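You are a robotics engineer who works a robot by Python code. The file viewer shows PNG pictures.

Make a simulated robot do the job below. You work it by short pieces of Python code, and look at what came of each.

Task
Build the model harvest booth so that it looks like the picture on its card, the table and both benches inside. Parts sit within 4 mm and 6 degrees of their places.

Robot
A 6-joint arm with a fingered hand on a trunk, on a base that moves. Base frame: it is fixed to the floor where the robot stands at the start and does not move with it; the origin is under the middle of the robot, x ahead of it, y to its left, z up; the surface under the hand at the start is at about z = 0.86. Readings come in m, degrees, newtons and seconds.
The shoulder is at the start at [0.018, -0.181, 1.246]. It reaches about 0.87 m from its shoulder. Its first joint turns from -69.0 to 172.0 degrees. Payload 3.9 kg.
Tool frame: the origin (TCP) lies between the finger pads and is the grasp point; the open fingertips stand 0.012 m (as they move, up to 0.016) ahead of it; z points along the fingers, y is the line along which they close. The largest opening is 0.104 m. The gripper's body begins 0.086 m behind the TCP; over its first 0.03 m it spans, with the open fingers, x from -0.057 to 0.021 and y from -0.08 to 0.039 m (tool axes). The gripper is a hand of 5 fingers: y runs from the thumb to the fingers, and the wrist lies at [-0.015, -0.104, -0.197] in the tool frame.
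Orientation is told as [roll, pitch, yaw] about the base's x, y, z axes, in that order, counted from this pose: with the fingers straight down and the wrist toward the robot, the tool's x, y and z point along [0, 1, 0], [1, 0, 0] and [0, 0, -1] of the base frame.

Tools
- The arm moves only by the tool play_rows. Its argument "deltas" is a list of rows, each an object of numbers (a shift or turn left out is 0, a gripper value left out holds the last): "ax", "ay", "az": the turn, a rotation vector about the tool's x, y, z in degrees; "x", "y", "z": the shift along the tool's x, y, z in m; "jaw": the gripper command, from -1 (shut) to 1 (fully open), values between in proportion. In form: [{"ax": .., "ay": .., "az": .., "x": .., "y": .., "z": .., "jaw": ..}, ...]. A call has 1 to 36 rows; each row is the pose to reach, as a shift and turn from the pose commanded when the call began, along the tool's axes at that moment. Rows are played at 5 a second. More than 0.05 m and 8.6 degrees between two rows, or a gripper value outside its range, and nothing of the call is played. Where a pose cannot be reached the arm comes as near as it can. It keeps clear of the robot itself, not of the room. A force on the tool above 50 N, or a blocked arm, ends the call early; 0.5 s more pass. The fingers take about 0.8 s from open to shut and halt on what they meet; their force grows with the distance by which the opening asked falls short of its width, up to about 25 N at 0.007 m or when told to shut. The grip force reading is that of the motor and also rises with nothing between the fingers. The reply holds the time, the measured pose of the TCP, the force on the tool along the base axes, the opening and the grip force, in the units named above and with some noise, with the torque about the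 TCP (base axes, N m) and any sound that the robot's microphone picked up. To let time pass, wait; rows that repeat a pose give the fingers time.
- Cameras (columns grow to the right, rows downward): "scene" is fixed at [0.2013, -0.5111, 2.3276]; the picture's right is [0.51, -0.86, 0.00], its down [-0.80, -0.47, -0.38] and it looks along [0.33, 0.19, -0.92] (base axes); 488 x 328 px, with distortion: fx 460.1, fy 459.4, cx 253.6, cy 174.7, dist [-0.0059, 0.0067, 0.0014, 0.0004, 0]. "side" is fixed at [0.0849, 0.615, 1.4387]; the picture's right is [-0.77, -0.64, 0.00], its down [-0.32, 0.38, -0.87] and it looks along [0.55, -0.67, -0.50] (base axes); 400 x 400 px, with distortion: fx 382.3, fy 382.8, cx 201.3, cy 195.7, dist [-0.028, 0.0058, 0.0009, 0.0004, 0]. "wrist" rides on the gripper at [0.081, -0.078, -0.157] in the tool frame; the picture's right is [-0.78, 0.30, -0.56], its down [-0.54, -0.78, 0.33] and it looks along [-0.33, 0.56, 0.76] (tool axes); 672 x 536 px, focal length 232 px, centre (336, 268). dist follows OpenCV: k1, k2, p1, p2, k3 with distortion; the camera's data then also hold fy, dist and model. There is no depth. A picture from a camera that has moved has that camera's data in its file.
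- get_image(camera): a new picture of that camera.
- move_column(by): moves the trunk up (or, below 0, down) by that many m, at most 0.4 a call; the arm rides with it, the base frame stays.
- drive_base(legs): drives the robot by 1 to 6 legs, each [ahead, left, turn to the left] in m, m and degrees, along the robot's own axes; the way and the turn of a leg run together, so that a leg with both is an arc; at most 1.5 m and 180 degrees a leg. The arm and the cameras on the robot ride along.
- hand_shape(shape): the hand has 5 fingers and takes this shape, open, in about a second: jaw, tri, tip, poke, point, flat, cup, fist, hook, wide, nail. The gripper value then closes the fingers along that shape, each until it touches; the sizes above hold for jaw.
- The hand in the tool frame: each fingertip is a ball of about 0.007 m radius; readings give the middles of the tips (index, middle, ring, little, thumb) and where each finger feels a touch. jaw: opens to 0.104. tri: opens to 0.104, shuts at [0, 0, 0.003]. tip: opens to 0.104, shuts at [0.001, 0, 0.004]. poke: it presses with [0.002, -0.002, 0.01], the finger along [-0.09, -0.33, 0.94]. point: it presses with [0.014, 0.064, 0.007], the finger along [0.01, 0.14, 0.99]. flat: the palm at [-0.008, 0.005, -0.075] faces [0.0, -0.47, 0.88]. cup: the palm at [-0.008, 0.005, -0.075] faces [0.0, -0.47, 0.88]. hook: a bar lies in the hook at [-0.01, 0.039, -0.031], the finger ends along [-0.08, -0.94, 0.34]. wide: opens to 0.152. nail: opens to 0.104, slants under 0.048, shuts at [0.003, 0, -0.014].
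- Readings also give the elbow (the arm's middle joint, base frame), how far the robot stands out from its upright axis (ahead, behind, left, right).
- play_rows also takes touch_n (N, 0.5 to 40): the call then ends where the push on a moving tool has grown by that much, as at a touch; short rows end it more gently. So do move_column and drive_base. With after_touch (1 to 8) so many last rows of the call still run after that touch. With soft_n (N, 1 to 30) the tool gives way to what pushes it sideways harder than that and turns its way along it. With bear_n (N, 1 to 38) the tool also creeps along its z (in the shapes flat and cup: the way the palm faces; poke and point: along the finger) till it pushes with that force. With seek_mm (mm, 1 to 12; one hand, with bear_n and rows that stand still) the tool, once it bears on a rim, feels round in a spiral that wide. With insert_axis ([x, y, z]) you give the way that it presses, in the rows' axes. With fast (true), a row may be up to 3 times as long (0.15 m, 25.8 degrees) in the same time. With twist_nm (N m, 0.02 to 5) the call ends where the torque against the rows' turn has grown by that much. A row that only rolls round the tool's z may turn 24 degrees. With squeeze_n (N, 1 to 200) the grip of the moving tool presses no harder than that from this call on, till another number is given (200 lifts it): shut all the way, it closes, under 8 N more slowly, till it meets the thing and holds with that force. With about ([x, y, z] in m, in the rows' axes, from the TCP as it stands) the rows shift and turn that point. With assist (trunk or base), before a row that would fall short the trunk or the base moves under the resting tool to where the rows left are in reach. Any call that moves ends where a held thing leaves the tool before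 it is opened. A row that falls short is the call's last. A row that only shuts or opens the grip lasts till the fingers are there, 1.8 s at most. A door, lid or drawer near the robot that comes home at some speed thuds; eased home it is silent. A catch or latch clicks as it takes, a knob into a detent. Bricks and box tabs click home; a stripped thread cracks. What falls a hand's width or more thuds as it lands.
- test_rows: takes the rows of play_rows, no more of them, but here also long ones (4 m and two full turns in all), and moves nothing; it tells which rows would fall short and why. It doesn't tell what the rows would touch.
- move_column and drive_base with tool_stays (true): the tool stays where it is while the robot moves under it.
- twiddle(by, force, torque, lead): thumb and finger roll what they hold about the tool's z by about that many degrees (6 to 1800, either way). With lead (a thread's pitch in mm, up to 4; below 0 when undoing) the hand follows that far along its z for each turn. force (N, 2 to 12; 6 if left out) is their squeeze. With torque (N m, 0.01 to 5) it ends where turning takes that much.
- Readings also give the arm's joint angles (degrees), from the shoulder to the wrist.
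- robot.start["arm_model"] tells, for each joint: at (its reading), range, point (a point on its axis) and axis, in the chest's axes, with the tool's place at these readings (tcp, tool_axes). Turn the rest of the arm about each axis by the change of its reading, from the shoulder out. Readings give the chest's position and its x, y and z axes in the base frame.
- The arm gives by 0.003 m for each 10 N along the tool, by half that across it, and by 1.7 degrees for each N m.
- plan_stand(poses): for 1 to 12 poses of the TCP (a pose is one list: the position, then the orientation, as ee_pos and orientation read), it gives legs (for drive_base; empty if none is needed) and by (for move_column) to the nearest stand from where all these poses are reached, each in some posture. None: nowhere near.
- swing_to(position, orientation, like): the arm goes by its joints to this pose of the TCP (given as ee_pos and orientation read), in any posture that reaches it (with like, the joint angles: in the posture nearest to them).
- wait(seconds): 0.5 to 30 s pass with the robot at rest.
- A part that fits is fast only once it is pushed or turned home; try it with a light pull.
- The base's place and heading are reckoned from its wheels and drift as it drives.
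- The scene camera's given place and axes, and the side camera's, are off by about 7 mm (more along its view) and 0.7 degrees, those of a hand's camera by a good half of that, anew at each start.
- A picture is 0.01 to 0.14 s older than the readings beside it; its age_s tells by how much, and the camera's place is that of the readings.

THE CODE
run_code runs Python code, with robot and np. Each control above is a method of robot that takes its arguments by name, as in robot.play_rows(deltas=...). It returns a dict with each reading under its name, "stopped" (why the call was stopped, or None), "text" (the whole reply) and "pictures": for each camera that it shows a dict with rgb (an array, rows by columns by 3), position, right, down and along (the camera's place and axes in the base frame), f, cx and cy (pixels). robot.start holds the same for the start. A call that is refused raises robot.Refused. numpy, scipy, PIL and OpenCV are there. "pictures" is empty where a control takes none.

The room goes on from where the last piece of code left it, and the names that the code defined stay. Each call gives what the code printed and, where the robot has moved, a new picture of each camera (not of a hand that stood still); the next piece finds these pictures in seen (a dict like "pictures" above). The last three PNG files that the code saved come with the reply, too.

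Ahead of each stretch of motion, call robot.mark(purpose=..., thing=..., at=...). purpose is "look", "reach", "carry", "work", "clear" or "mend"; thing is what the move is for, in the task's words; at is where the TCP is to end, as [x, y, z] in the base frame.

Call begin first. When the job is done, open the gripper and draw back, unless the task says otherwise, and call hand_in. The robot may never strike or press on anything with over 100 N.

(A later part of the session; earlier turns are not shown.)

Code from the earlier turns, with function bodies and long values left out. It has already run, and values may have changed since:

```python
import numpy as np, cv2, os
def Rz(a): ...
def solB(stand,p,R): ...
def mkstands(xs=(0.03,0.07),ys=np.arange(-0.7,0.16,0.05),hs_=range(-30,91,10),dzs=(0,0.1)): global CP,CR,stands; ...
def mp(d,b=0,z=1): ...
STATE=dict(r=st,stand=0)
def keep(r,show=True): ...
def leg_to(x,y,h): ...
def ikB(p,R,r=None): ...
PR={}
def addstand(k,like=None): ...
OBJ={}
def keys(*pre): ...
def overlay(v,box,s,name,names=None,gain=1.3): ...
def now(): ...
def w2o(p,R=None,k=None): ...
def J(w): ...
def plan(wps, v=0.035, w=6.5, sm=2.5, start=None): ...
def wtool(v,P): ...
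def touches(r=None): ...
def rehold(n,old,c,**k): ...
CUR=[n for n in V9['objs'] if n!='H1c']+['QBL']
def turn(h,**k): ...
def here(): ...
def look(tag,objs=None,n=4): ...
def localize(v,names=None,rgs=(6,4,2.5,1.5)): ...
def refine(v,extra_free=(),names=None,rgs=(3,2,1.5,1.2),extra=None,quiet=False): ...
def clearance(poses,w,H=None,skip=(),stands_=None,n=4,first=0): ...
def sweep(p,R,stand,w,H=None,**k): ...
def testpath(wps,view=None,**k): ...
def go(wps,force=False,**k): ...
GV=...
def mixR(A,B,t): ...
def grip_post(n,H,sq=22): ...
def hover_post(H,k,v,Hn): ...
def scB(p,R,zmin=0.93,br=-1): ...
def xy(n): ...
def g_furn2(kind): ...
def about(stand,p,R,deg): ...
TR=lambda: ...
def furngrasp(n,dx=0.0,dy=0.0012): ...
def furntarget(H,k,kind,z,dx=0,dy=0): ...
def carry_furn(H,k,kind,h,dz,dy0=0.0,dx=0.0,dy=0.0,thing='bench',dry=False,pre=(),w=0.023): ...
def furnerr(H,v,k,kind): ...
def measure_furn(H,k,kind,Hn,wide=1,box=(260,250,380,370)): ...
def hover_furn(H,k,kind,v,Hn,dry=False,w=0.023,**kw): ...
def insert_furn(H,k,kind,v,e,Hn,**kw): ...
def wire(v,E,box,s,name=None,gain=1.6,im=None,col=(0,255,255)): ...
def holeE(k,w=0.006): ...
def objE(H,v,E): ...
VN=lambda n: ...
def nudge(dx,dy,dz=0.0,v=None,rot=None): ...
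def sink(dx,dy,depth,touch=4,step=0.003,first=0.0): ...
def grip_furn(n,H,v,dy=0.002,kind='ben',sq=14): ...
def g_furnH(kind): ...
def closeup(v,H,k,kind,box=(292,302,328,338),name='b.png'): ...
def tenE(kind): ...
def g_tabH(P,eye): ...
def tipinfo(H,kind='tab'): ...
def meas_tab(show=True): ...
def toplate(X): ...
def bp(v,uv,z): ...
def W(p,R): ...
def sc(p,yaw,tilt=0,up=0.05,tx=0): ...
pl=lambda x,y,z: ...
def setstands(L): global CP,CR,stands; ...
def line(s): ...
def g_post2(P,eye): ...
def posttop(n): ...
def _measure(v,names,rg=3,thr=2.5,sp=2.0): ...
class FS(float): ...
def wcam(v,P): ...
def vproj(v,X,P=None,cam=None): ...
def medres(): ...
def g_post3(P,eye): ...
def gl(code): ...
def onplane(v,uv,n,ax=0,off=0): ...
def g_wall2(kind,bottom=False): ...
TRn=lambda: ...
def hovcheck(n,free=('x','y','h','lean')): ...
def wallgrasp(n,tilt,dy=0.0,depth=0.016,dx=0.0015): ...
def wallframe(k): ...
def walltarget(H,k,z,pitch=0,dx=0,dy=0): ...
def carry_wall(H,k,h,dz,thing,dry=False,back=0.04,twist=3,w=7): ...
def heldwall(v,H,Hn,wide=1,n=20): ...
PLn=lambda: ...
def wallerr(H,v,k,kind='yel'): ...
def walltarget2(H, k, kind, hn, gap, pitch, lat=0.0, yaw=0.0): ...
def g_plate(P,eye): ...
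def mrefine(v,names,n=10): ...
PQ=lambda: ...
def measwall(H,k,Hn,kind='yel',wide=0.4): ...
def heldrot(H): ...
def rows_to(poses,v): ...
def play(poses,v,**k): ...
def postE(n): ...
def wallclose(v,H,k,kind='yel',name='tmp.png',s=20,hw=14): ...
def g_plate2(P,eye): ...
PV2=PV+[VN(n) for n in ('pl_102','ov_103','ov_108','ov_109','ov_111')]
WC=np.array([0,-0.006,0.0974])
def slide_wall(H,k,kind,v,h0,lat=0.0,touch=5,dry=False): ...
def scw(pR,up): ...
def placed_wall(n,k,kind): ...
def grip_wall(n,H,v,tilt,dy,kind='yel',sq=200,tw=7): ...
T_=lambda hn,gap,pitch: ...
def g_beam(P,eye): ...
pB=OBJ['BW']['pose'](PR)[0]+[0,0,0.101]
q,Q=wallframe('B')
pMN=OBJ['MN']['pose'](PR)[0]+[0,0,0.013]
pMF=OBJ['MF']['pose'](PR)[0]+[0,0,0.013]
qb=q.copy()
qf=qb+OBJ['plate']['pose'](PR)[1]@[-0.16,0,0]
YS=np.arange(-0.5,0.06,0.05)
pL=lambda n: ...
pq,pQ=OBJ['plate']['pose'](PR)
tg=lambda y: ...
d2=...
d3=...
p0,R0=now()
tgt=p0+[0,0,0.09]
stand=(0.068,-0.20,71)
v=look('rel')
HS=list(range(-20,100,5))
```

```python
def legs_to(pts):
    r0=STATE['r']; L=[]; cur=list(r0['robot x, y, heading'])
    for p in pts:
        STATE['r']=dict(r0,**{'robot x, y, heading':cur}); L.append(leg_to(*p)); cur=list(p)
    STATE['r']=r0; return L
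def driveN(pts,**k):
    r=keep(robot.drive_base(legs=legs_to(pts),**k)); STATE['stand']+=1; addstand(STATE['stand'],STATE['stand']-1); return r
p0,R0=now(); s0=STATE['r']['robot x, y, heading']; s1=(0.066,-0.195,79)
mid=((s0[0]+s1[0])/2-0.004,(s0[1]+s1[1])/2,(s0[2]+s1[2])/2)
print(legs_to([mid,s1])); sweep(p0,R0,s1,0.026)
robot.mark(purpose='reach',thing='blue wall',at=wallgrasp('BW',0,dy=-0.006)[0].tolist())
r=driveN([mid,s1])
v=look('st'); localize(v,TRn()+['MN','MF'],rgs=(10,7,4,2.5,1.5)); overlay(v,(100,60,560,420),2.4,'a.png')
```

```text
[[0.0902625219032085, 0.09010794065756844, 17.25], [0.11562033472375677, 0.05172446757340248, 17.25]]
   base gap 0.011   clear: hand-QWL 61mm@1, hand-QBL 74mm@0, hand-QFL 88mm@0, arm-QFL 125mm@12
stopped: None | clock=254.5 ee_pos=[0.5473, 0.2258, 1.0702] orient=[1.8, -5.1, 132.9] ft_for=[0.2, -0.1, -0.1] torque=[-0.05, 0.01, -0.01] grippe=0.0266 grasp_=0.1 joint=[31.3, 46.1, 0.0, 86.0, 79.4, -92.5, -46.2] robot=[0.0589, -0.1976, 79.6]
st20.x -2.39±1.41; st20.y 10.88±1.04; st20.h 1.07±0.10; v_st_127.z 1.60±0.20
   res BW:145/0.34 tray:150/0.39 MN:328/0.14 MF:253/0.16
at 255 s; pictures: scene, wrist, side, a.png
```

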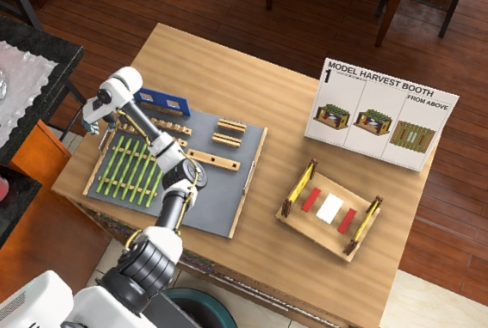

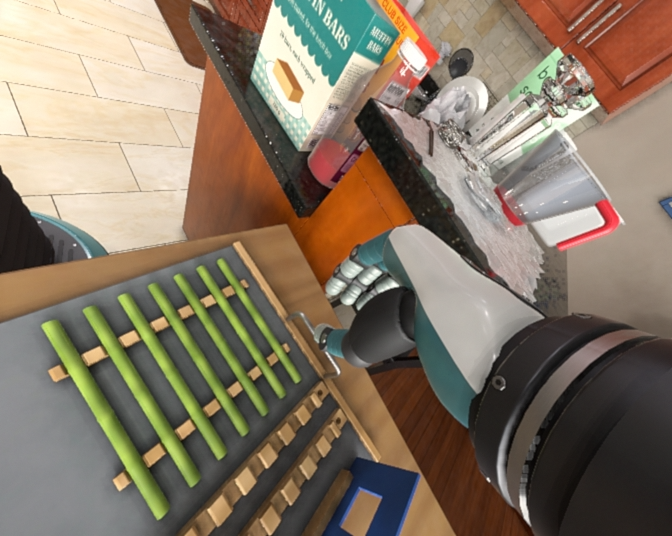

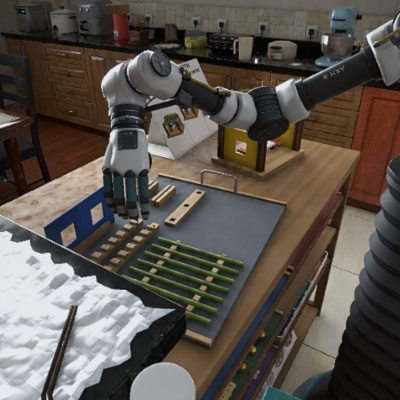

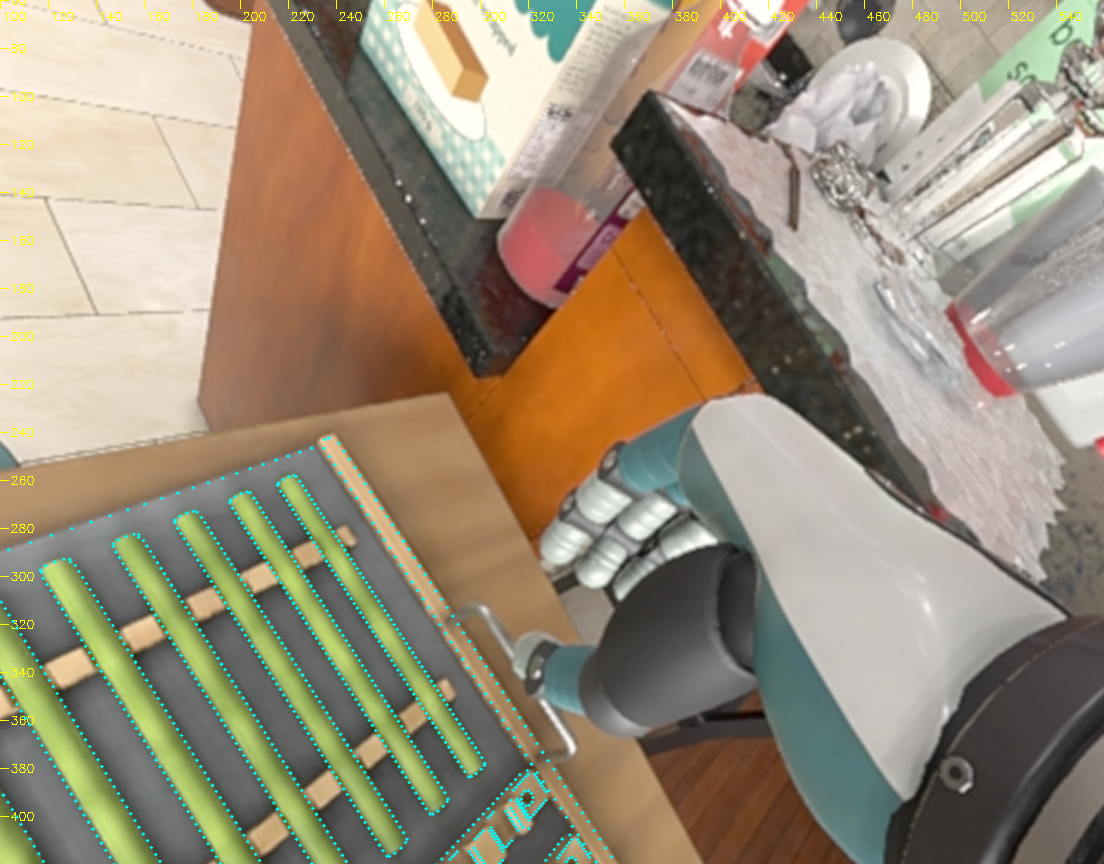

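```python
GV.append(v)
g,gR=wallgrasp('BW',0,dy=-0.006,dx=0.0); gR=Rz(7)@gR
print(g,ikB(g,gR),ikB(g+[0,0,0.05],gR),ikB(g,Rz(4)@gR))
p0,R0=now()
wps=[(g+[-0.01,0,0.085],mixR(R0,gR,0.93)),(g+[0,0,0.05],gR,0.02)]
st_,out=plan(wps,w=7.5,start=w2o(*wtool(v,PR))); a=clearance(out,0.026); ok=testpath(wps,view=v,w=7.5)
print(a,ok)
```

```text
[0.7841 0.1963 0.9706] (array([ 37.339 ,  36.2057,   0.    ,  50.2647,   3.9264, -64.477 ,  42.8383]), np.float64(0.05895452624626925), np.float64(48.26470748532266)) (array([ 38.2807,  38.5149,   0.    ,  57.2857,   5.9125, -72.3728,  41.5989]), np.float64(0.06316508067489567), np.float64(42.627151507965124)) (array([ 36.2314,  37.1388,   0.    ,  51.6929,   7.107 , -63.4465,  38.7296]), np.float64(0.05998800867427127), np.float64(49.6929377445762))
   clear: hand-BW 27mm@18, hand-MF 125mm@18, hand-handleL 140mm@1, hand-tray 141mm@18
rows 19 err 0.0001 sv 0.057 margin 23 maxdq 7 elbowz 1.160 W1z 1.193 qend [ 38.  39.  57.   6. -72.  42.]
   test: every row is in reach
0.0270033965406173 True
at 255 s; pictures: scene, wrist, side
```

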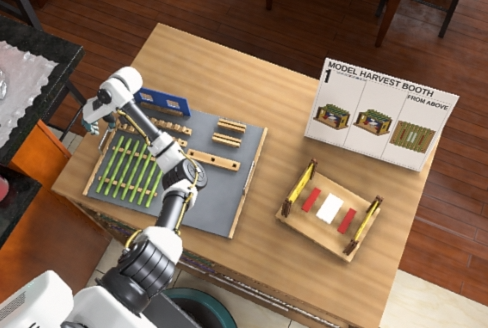

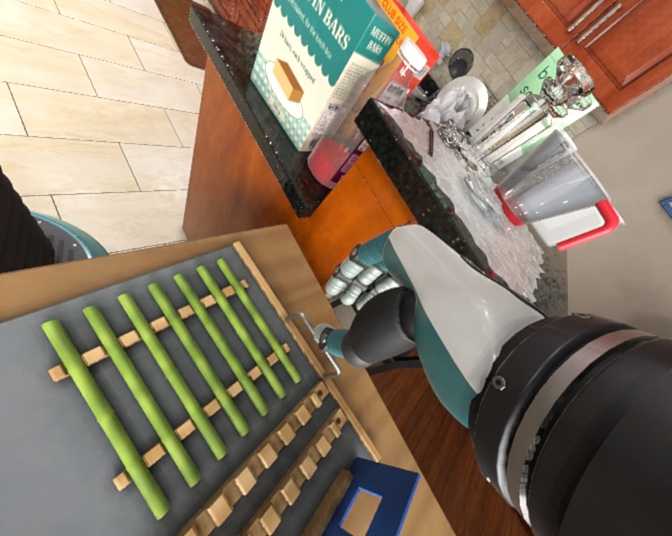

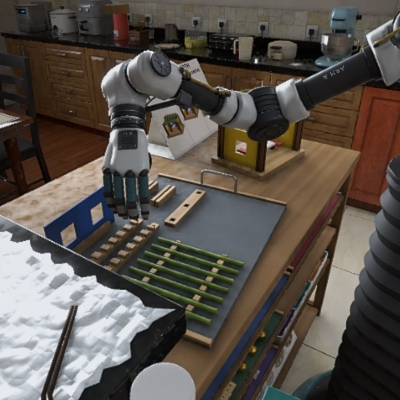

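```python
r=go(wps,w=7.5,view=v)
print([k for k in keys('BW')])
_TRn0=TRn
TRn=lambda: [n for n in CUR if n[0] in 'LYM' or n in('tray','BW','plate','QFL','QBL','QB1','QTB')]
v=hovcheck('BW',free=[k.split('.')[1] for k in keys('BW')]); overlay(v,(120,150,560,536),2.5,'a.png')
```

```text
rows 19 err 0.0001 sv 0.057 margin 23 maxdq 7 elbowz 1.160 W1z 1.193 qend [ 38.  39.  57.   6. -72.  42.]
  t 258.7 stop:  F [-0.5, -0.1, 0.1] w 0.0266 gf 0.1 miss [ 1.  -1.9 -2.6] [ 0.09  0.26 -0.06] []
['BW.x', 'BW.y', 'BW.h', 'BW.lean']
hov_128 dp [2.1 0.2 1.7] dr [-0.08 -0.04  0.01]
hov_128 dp [ 2.3 -1.2  1.7] dr [ 0.07 -0.06 -0.  ]
BW.x 770.92±0.28; BW.y 215.70±0.30; BW.h 13.70±0.14; BW.lean -53.89±203.19
   res BW:243/0.23 tray:95/0.25 MN:572/0.26 MF:462/0.27
at 259 s; pictures: scene, wrist, side, a.png
```

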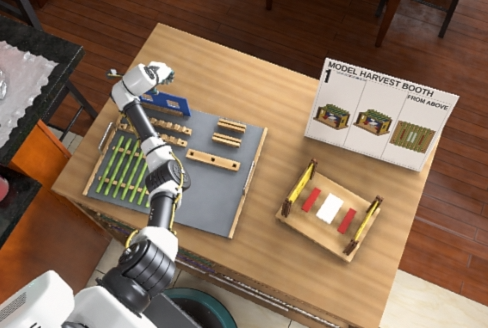

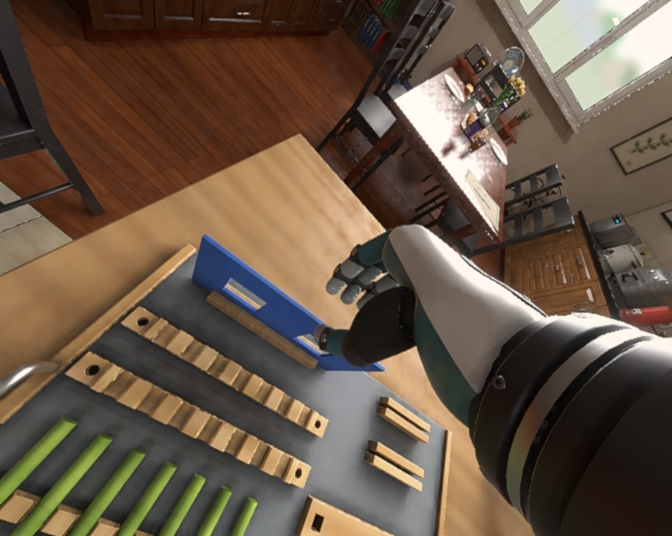

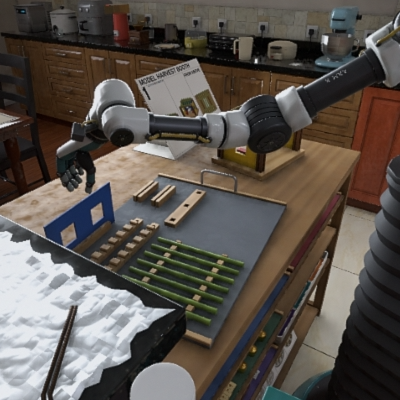

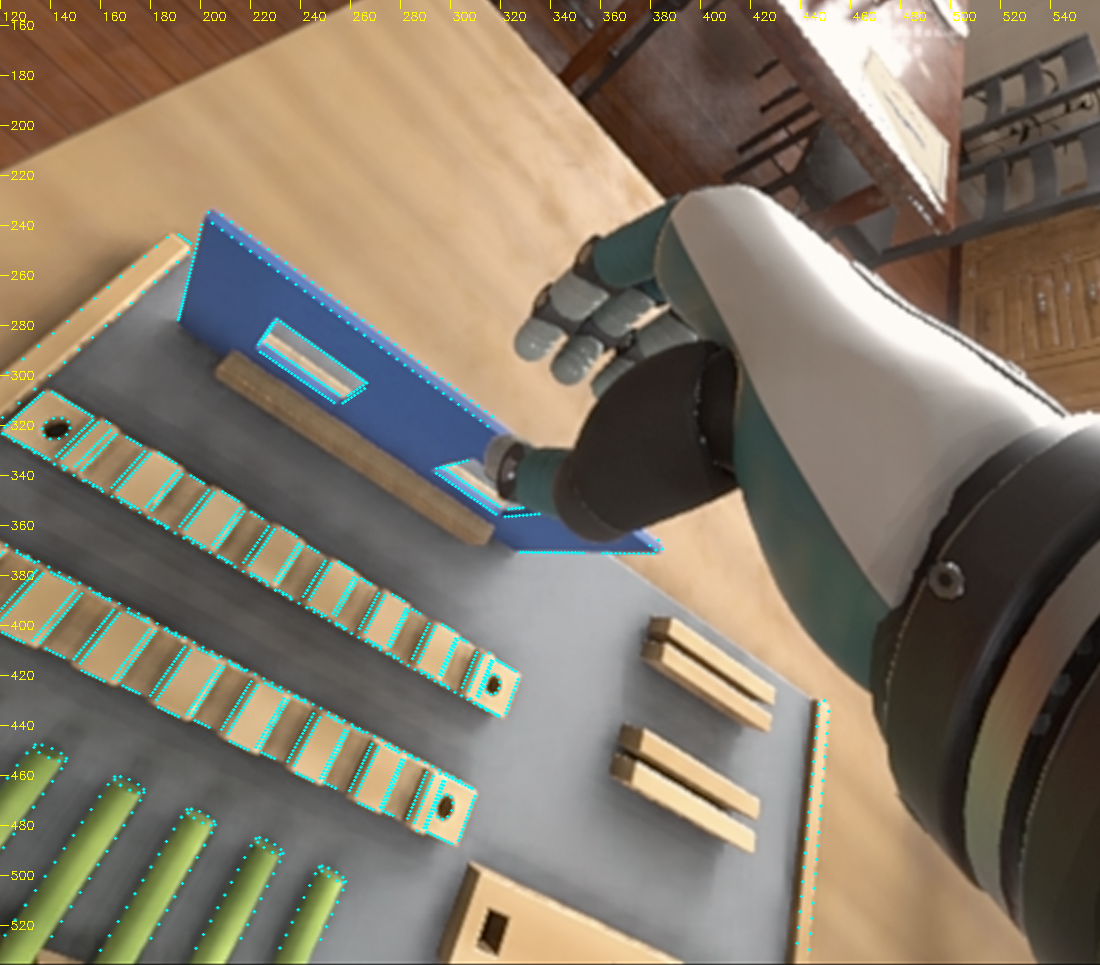

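```python
v=grip_wall('BW','HB1',v,0,-0.006,kind='blue')
```

```text
rows 11 err 0.0000 sv 0.058 margin 43 maxdq 3 elbowz 1.153 W1z 1.142 qend [ 38.  36.  50.   4. -64.  43.]
  t 261.3 stop:  F [0.3, 0.3, -0.3] w 0.0266 gf 0.0 miss [-2.6  2.  -0.3] [0.19 0.01 0.01] []
[None, None, None, None, None]
low_129 dp [ 2.9 -0.3  0.6] dr [ 0.07 -0.1  -0.1 ]
part in tool [-1.5 -0.8  0.2]
grip 0.0003 24.9 [-0.1, -0.4, -0.1] [-0.02, -0.04, 0.12] [[0.0016, 0.004, 0.0041], [-0.0085, 0.0031, 0.0041], [-0.0269, -0.0007, -0.0003], None, [0.0002, -0.001, 0.002]]
[[ 0.0011  0.0066  0.0024]
 [-0.0097  0.0058  0.0042]
 [-0.0281  0.0038  0.0003]
 [-0.043   0.004  -0.0126]
 [ 0.001  -0.0066  0.0022]]
grip_130 dp [ 2.2 -0.9  1.1] dr [ 0.1  -0.05 -0.  ]
   score 5.10 HB1.x 0.52±0.15; HB1.rx -0.56±0.09; HB1.y -0.50±0.16; HB1.ry -0.02±0.12; HB1.z 1.73±0.29; HB1.rz 0.42±0.08
   res tray:67/0.64 MN:733/0.28 MF:545/0.29 HB1:261/0.23
at 263 s; pictures: scene, wrist, side, a.png
```

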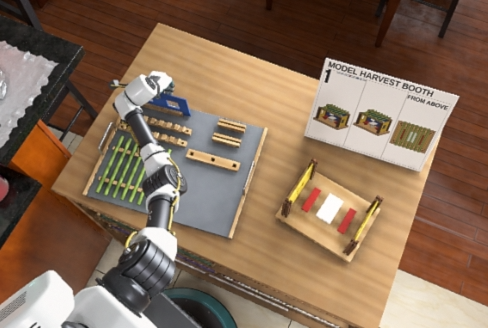

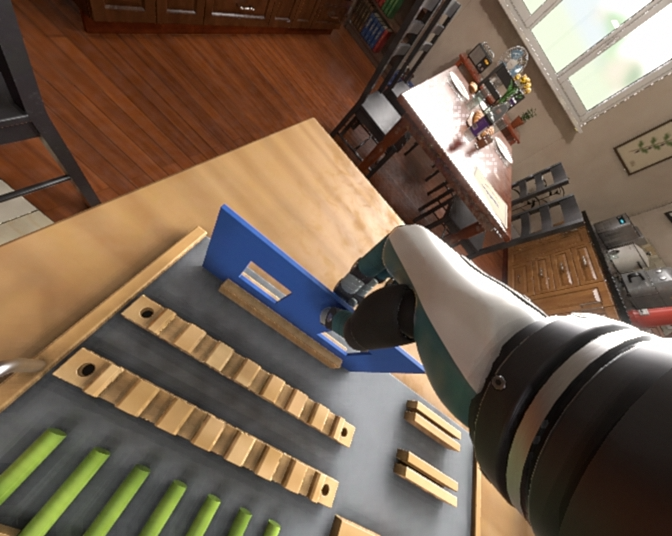

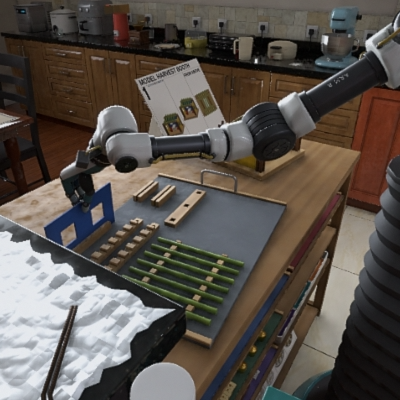

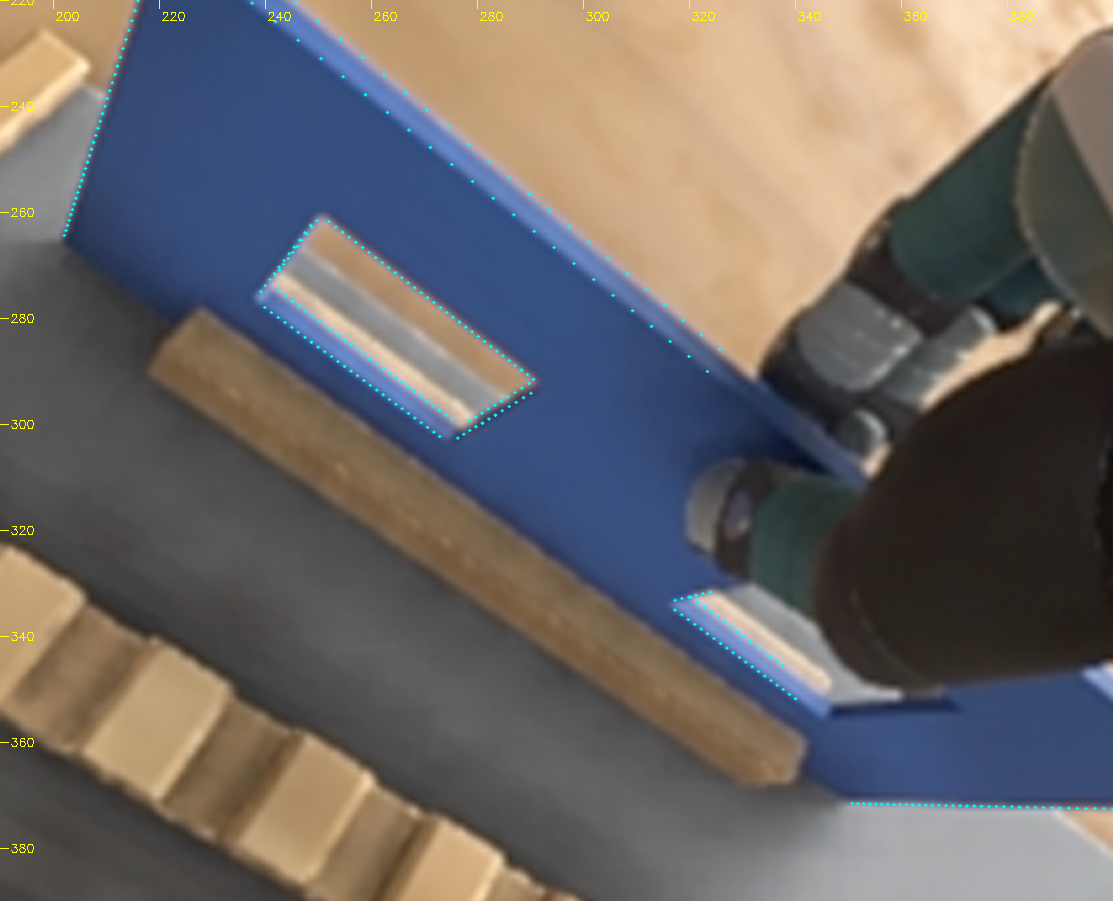

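```python
rehold('HB2','HB1',WC); PR['HB2.rz']=3; OBJ['HB2']['g']=g_wall2('blue',True)
for h in (16,19,22,25,28):
    s_=(*here(),h); print(h,[None if x is None else (round(x[1],3),round(x[2])) for x in (solB(s_,*walltarget('HB2','B',z)) for z in (0,0.06,0.125,0.155))])
carry_wall('HB2','B',22,0.155,'blue wall',dry=True,back=0.0)
```

```text
16 [(np.float64(0.049), 43), (np.float64(0.059), 45), (np.float64(0.062), 36), (np.float64(0.062), 33)]
19 [(np.float64(0.055), 49), (np.float64(0.062), 44), (np.float64(0.064), 35), (np.float64(0.063), 32)]
22 [(np.float64(0.059), 52), (np.float64(0.063), 44), (np.float64(0.063), 35), (np.float64(0.062), 31)]
25 [(np.float64(0.06), 52), (np.float64(0.062), 44), (np.float64(0.06), 36), (np.float64(0.058), 32)]
28 [(np.float64(0.059), 54), (np.float64(0.058), 46), (np.float64(0.053), 38), (np.float64(0.052), 34)]
   clear: held-tray 38mm@4, held-tabletop 43mm@4, held-MF 54mm@4, held-handleL 97mm@10
   base gap 0.037   clear: held-QBL 24mm@23, held-QBR 24mm@24, held-QWL 38mm@24, held-QWR 38mm@24
rows 14 err 0.0001 sv 0.060 margin 31 maxdq 6 elbowz 1.151 W1z 1.142 qend [ 50.  40.  67.  30. -84.  -1.]
   test: every row is in reach
at 263 s; pictures: scene, wrist, side
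```

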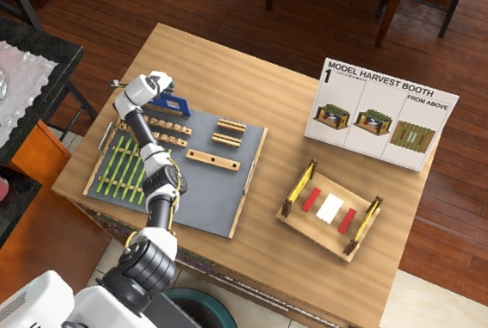

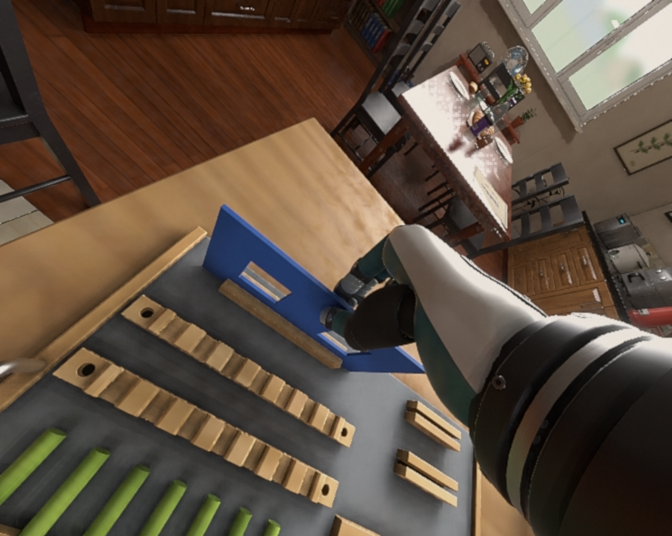

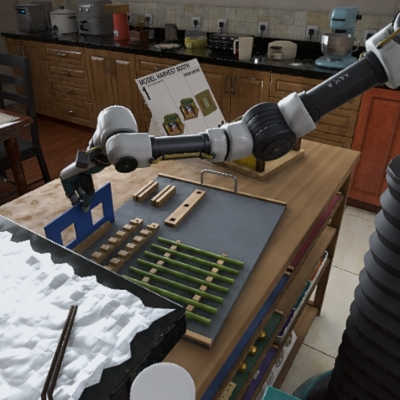

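```python
u=carry_wall('HB2','B',23,0.155,'blue wall',back=0.0)
heldwall(u,'HB2','HB3',wide=1.5,n=30); overlay(u,(170,170,450,410),4,'a.png',names=['HB3'],gain=1.2)
p0,R0=now(); sweep(p0,R0,(*here(),23),0.004,'HB3')
```

```text
clear: held-tray 37mm@4, held-tabletop 42mm@4, held-MF 53mm@4, held-handleL 99mm@10
   base gap 0.037   clear: held-QBL 24mm@23, held-QBR 24mm@24, held-QWL 38mm@24, held-QWR 38mm@24
rows 14 err 0.0001 sv 0.060 margin 31 maxdq 6 elbowz 1.151 W1z 1.142 qend [ 48.  42.  68.  32. -84.  -0.]
   test: every row is in reach
rows 14 err 0.0001 sv 0.060 margin 31 maxdq 6 elbowz 1.151 W1z 1.142 qend [ 48.  42.  68.  32. -84.  -0.]
  t 266.4 stop:  F [-0.3, 0.2, -1.0] w 0.0001 gf 25.3 miss [-1.6  0.3  0.5] [-0.32  0.22 -0.12] []
[[0.0062, 0.0041, 0.0037], [-0.0091, 0.0012, 0.0033], [-0.0264, -0.0015, -0.0017], None, [0.0004, -0.0014, 0.0028]]
   score 4.48 HB3.x 1.03±0.15; HB3.rx 3.13±0.07; HB3.y -0.16±0.13; HB3.ry -0.60±0.11; HB3.z -0.59±0.20; HB3.rz 1.84±0.07
   res HB3:325/0.17
   base gap 0.037   clear: held-QBL 23mm@24, held-QBR 28mm@24, held-QWL 37mm@24, held-QWR 41mm@24
at 266 s; pictures: scene, wrist, side, a.png
```

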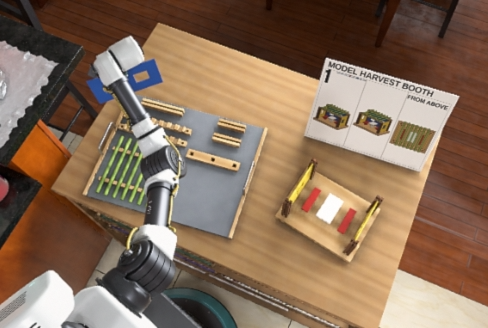

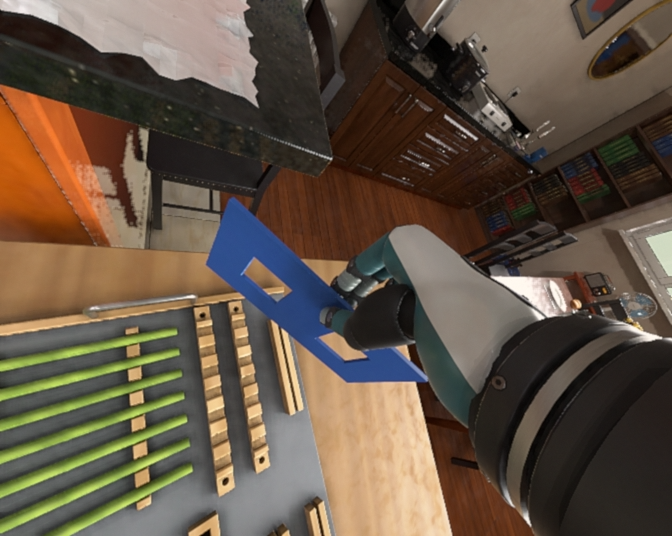

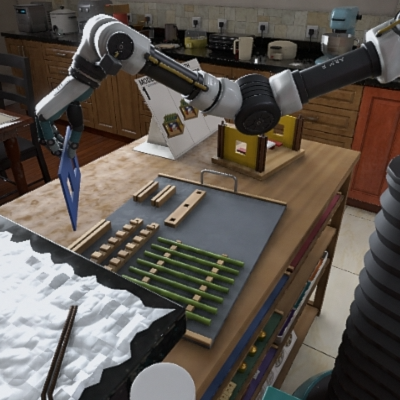

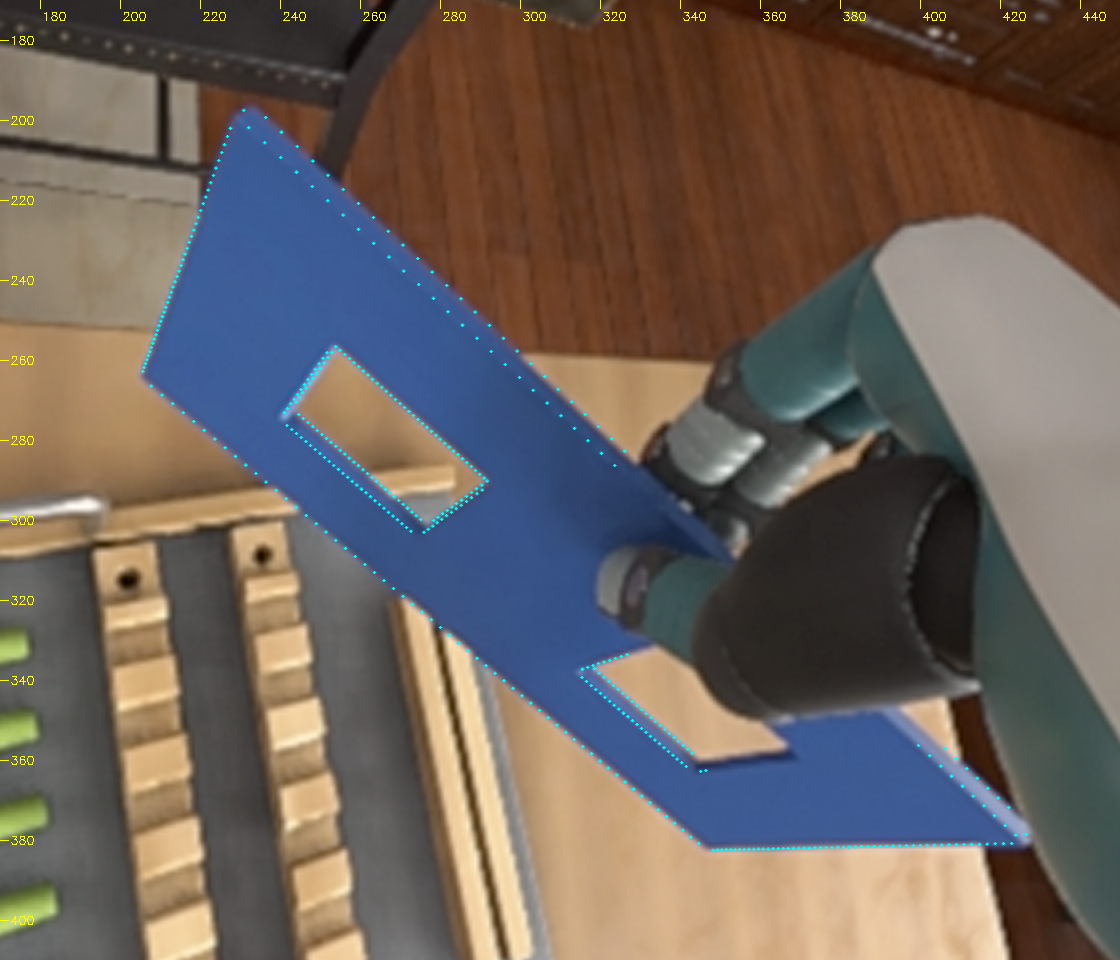

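```python
UC=u
r=turn(23); print(touches())
v=look('st',CUR+['HB3']); localize(v,PLn(),rgs=(10,7,4,2.5,1.5)); mrefine(v,PQ()); heldwall(v,'HB3','HB4',wide=0.7,n=12); wallerr('HB4',v,'B','blue'); overlay(v,(120,150,520,536),2.8,'a.png')
```

```text
stopped: None | clock=269.5 ee_pos=[0.7997, -0.4921, 1.1377] orient=[0.1, 0.4, 7.5] ft_for=[-0.1, 0.4, -0.4] torque=[0.0, 0.0, -0.04] grippe=0.0001 grasp_=25.1 joint=[47.1, 42.1, 0.0, 70.5, 31.7, -84.8, 0.9] robot=[0.0606, -0.1963, 24.0]
    touch: [[0.0059, 0.0036, 0.0039], [-0.009, 0.0011, 0.0033], [-0.0263, -0.0022, -0.0002], -, [0.0006, -0.0015, 0.0027]]
[[0.0059, 0.0036, 0.0039], [-0.009, 0.0011, 0.0033], [-0.0263, -0.0022, -0.0002], None, [0.0006, -0.0015, 0.0027]]
st21.x -1.32±1.06; st21.y 3.15±1.04; st21.h 0.54±0.10; v_st_132.z -0.32±0.09
   res plate:169/0.11 tray:53/0.14 QBL:49/0.50 QBR:48/0.14 QFL:124/0.25 QFR:67/0.21 QB1:94/0.27 QB2:131/0.34 QTB:155/0.29 QWR:246/0.24 QWL:204/0.17
st_132 dp [-0.3  0.2 -0.4] dr [-0.21 -0.07 -0.02]
   res plate:169/0.37 tray:53/0.46 QBL:47/0.43 QBR:46/0.12 QFL:121/0.30 QFR:67/0.18 QB1:94/0.19 QB2:125/0.31 QTB:155/0.29 QWR:246/0.19 QWL:201/0.12
   score 4.75 HB4.x -0.49±0.14; HB4.rx -0.07±0.07; HB4.y -0.09±0.12; HB4.ry 0.86±0.10; HB4.z -0.70±0.19; HB4.rz -0.51±0.06
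   res plate:169/0.37 tray:53/0.46 QBL:47/0.43 QBR:46/0.12 QFL:121/0.30 QFR:67/0.18 QB1:94/0.19 QB2:125/0.31 QTB:155/0.29 QWR:246/0.19 QWL:201/0.12 HB4:343/0.09
near (lat,endgap,h) [-0.53 -4.93 35.34] far [-4.89  6.47 37.69] pitch,lean,yaw [-0.59  3.06 -1.17]
at 269 s; pictures: scene, wrist, side, a.png
```

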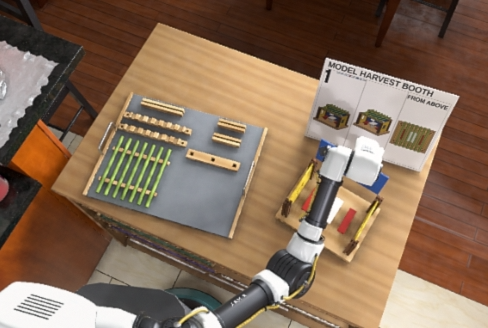

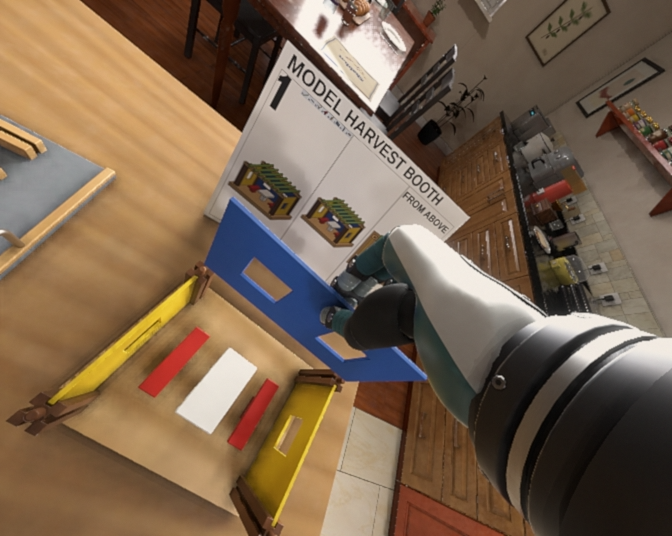

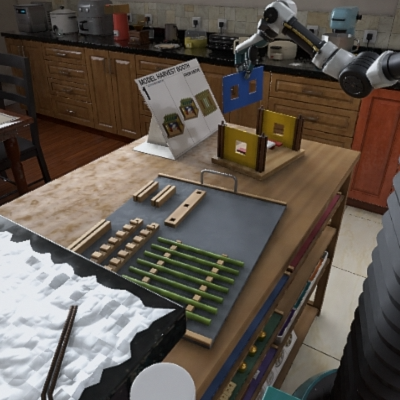

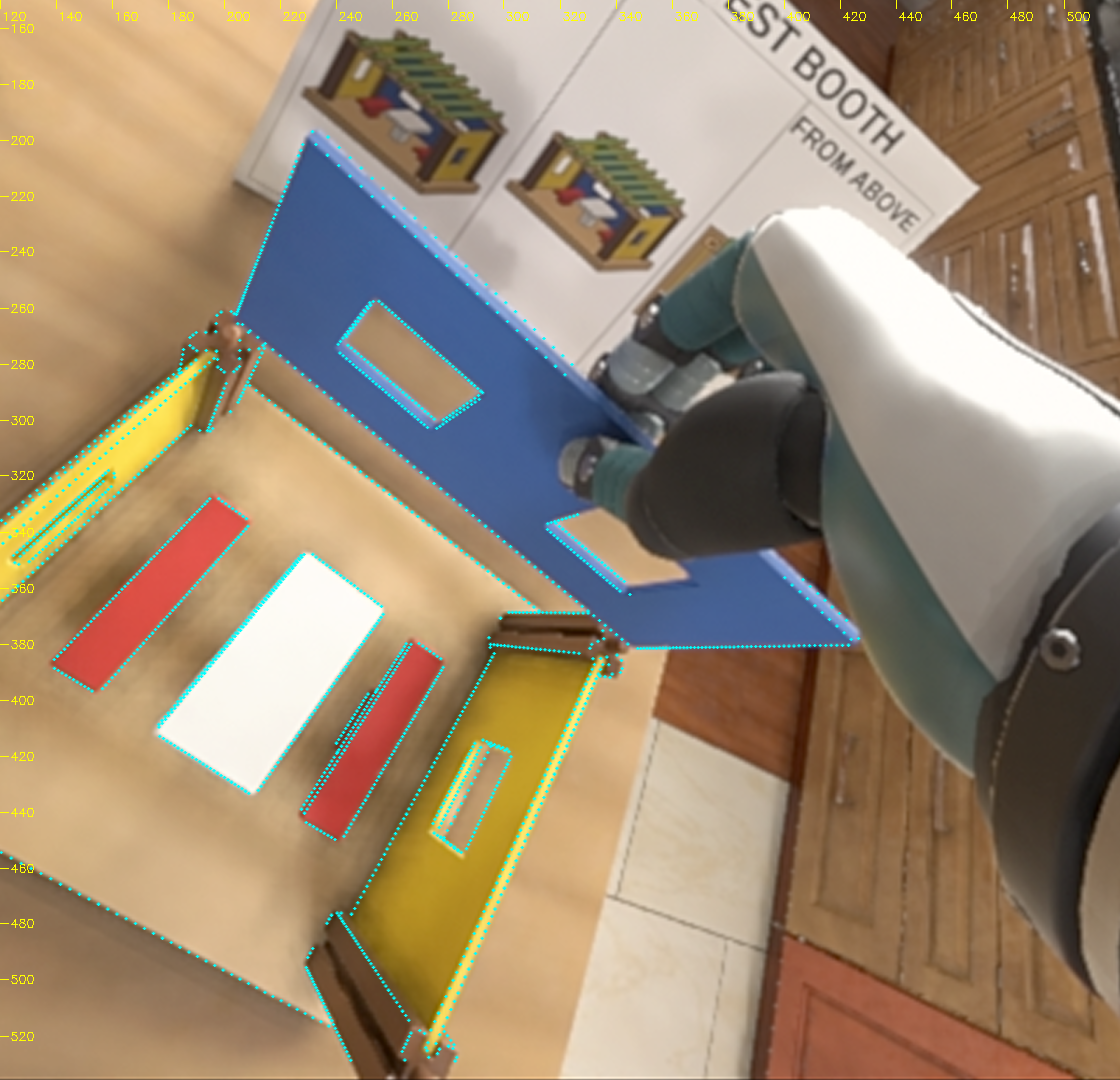

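```python
H='HB4'
a1=walltarget2(H,'B','blue',0.018,0.0010,-2); a2=walltarget2(H,'B','blue',0.0035,0.0011,-2)
wps=[(*a1,0.008),(*a2,0.005)]
st_,out=plan(wps,w=2.0,sm=1.5,start=w2o(*wtool(v,PR))); clearance(out,0.004,H)
r=go(wps,w=2.0,sm=1.5,view=v,touch_n=3)
v,o,rot=measwall(H,'B','HB5','blue'); wallclose(v,'HB5','B','blue',name='b.png')
```

```text
clear: held-QBR 3mm@5, held-QBL 4mm@5, held-QWL 9mm@5, held-QWR 15mm@5
rows 6 err 0.0001 sv 0.063 margin 32 maxdq 3 elbowz 1.181 W1z 1.298 qend [ 40.  43.  73.  33. -78.   1.]
  t 272.0 stop:  F [-0.7, 0.3, 0.0] w 0.0001 gf 24.5 miss [ 0.9 -1.6  1.4] [ 0.19 -0.01  0.11] []
   score 4.56 HB5.x -2.22±0.14; HB5.rx 3.17±0.07; HB5.y -0.44±0.11; HB5.ry -1.48±0.11; HB5.z 0.39±0.20; HB5.rz -1.03±0.07
   res HB5:345/0.15
ov_133 dp [-1.5  1.3 -1.2] dr [-0.3  -0.08 -0.05]
   res HB5:345/0.15 QBL:49/0.54 QBR:52/0.22 QFL:90/0.35 QFR:43/0.09 QB1:110/0.20 QB2:133/0.22 QTB:176/0.41 QWR:232/0.20 QWL:251/0.13
ov_133 dp [-0.8  1.2 -1.3] dr [-0.25  0.19 -0.03]
near (lat,endgap,h) [-7.08  7.8  -0.84] far [-2.94 -5.7  14.97] pitch,lean,yaw [-4.22  2.99  0.99]
[[0.0074, 0.0053, 0.004], [-0.0109, 0.0012, 0.0026], [-0.0271, -0.0005, -0.0009], None, [-0.0017, -0.0022, 0.003]]
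at 272 s; pictures: scene, wrist, side, tmp.png, b.png
```

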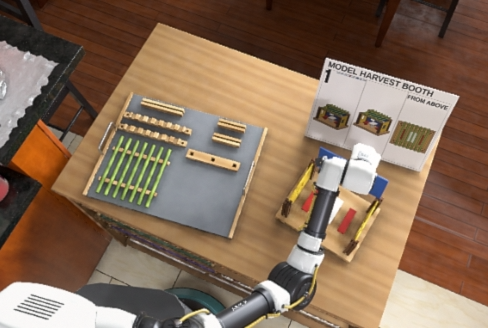

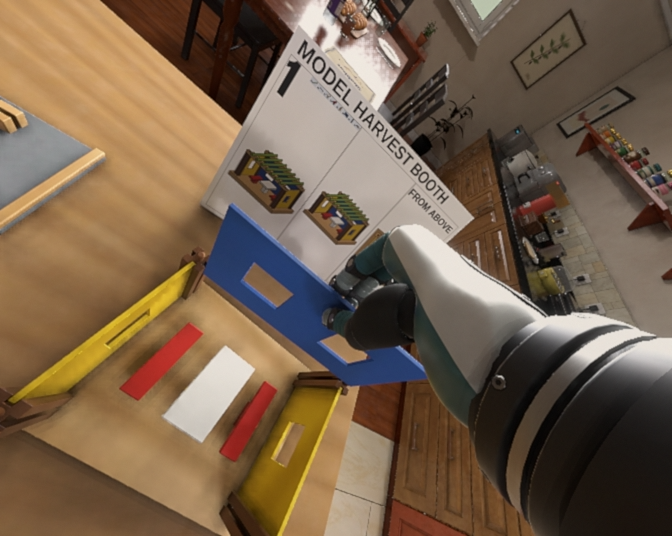

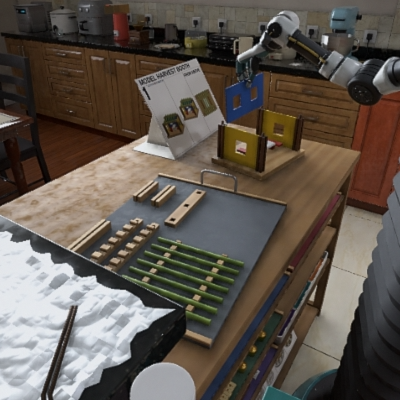

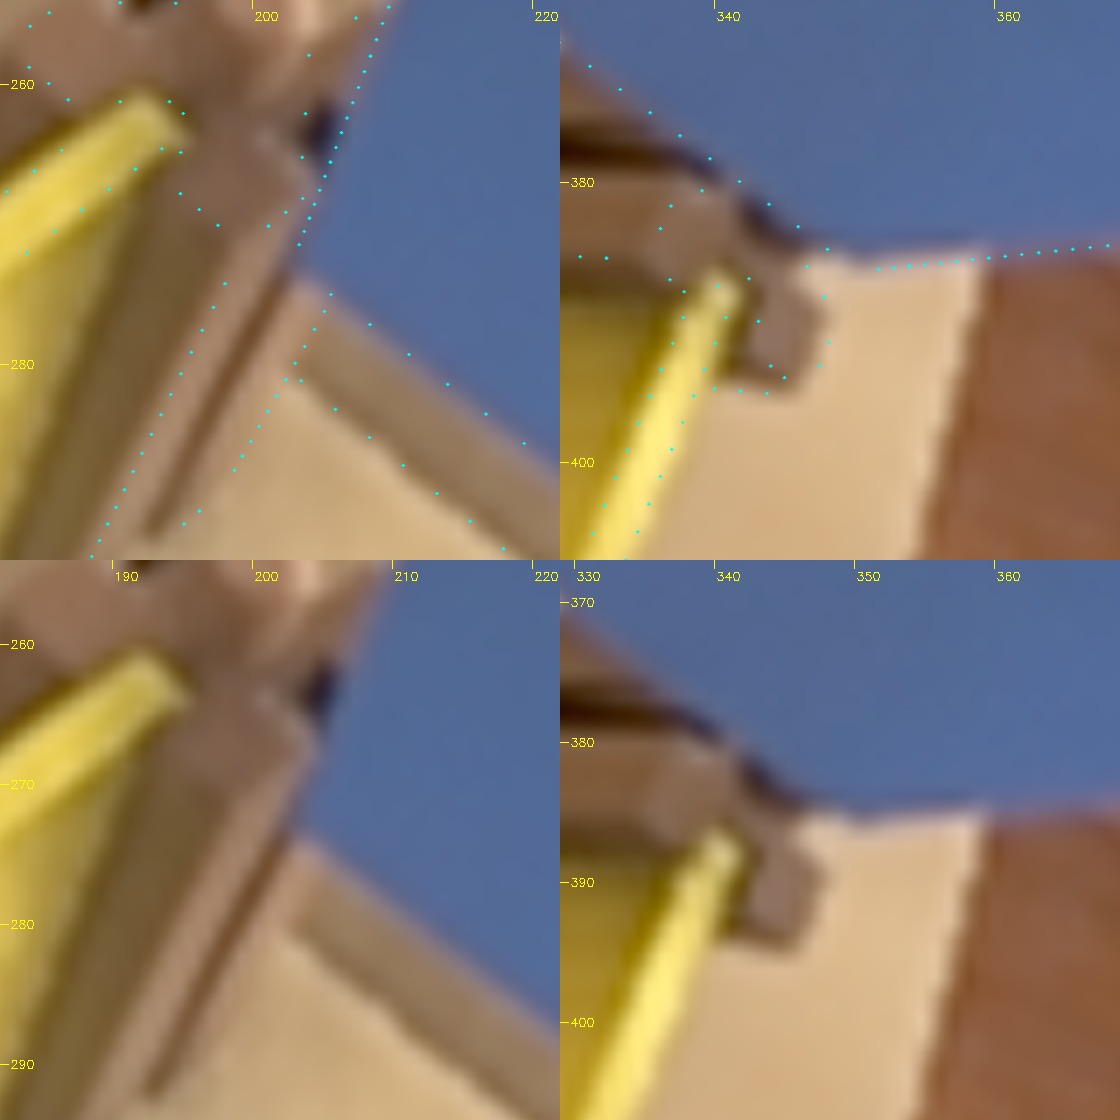

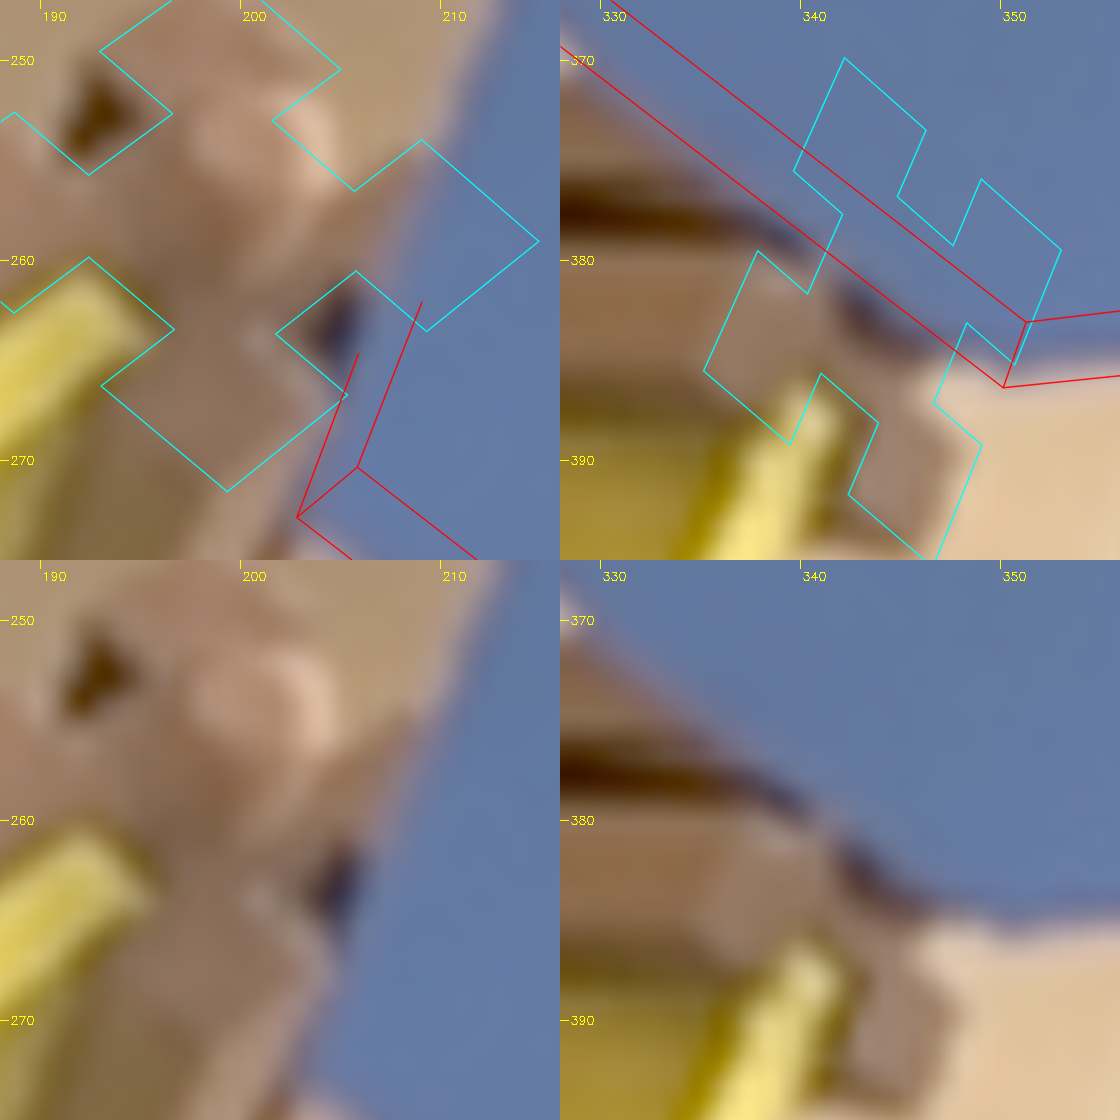

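```python
r_=robot.get_image(camera='wrist'); print(r_['text'][:900])
v2,o,rot=measwall('HB5','B','HB6','blue')
```

```text
taken
   score 4.60 HB6.x 0.01±0.14; HB6.rx 0.01±0.07; HB6.y 0.01±0.12; HB6.ry -0.01±0.11; HB6.z 0.03±0.20; HB6.rz 0.01±0.07
   res HB6:346/0.15
ov_134 dp [-1.6  1.3 -1.1] dr [-0.29 -0.1  -0.04]
   res HB6:346/0.15 QBL:49/0.56 QBR:52/0.21 QFL:90/0.33 QFR:43/0.11 QB1:110/0.20 QB2:135/0.24 QTB:176/0.40 QWR:230/0.20 QWL:250/0.13
ov_134 dp [-0.9  1.2 -1.3] dr [-0.25  0.18 -0.03]
near (lat,endgap,h) [-7.09  7.81 -0.86] far [-2.97 -5.71 14.98] pitch,lean,yaw [-4.23  2.99  0.98]
[[0.0074, 0.0053, 0.004], [-0.0109, 0.0012, 0.0026], [-0.0271, -0.0005, -0.0009], None, [-0.0017, -0.0022, 0.003]]
at 272 s; pictures: tmp.png
```

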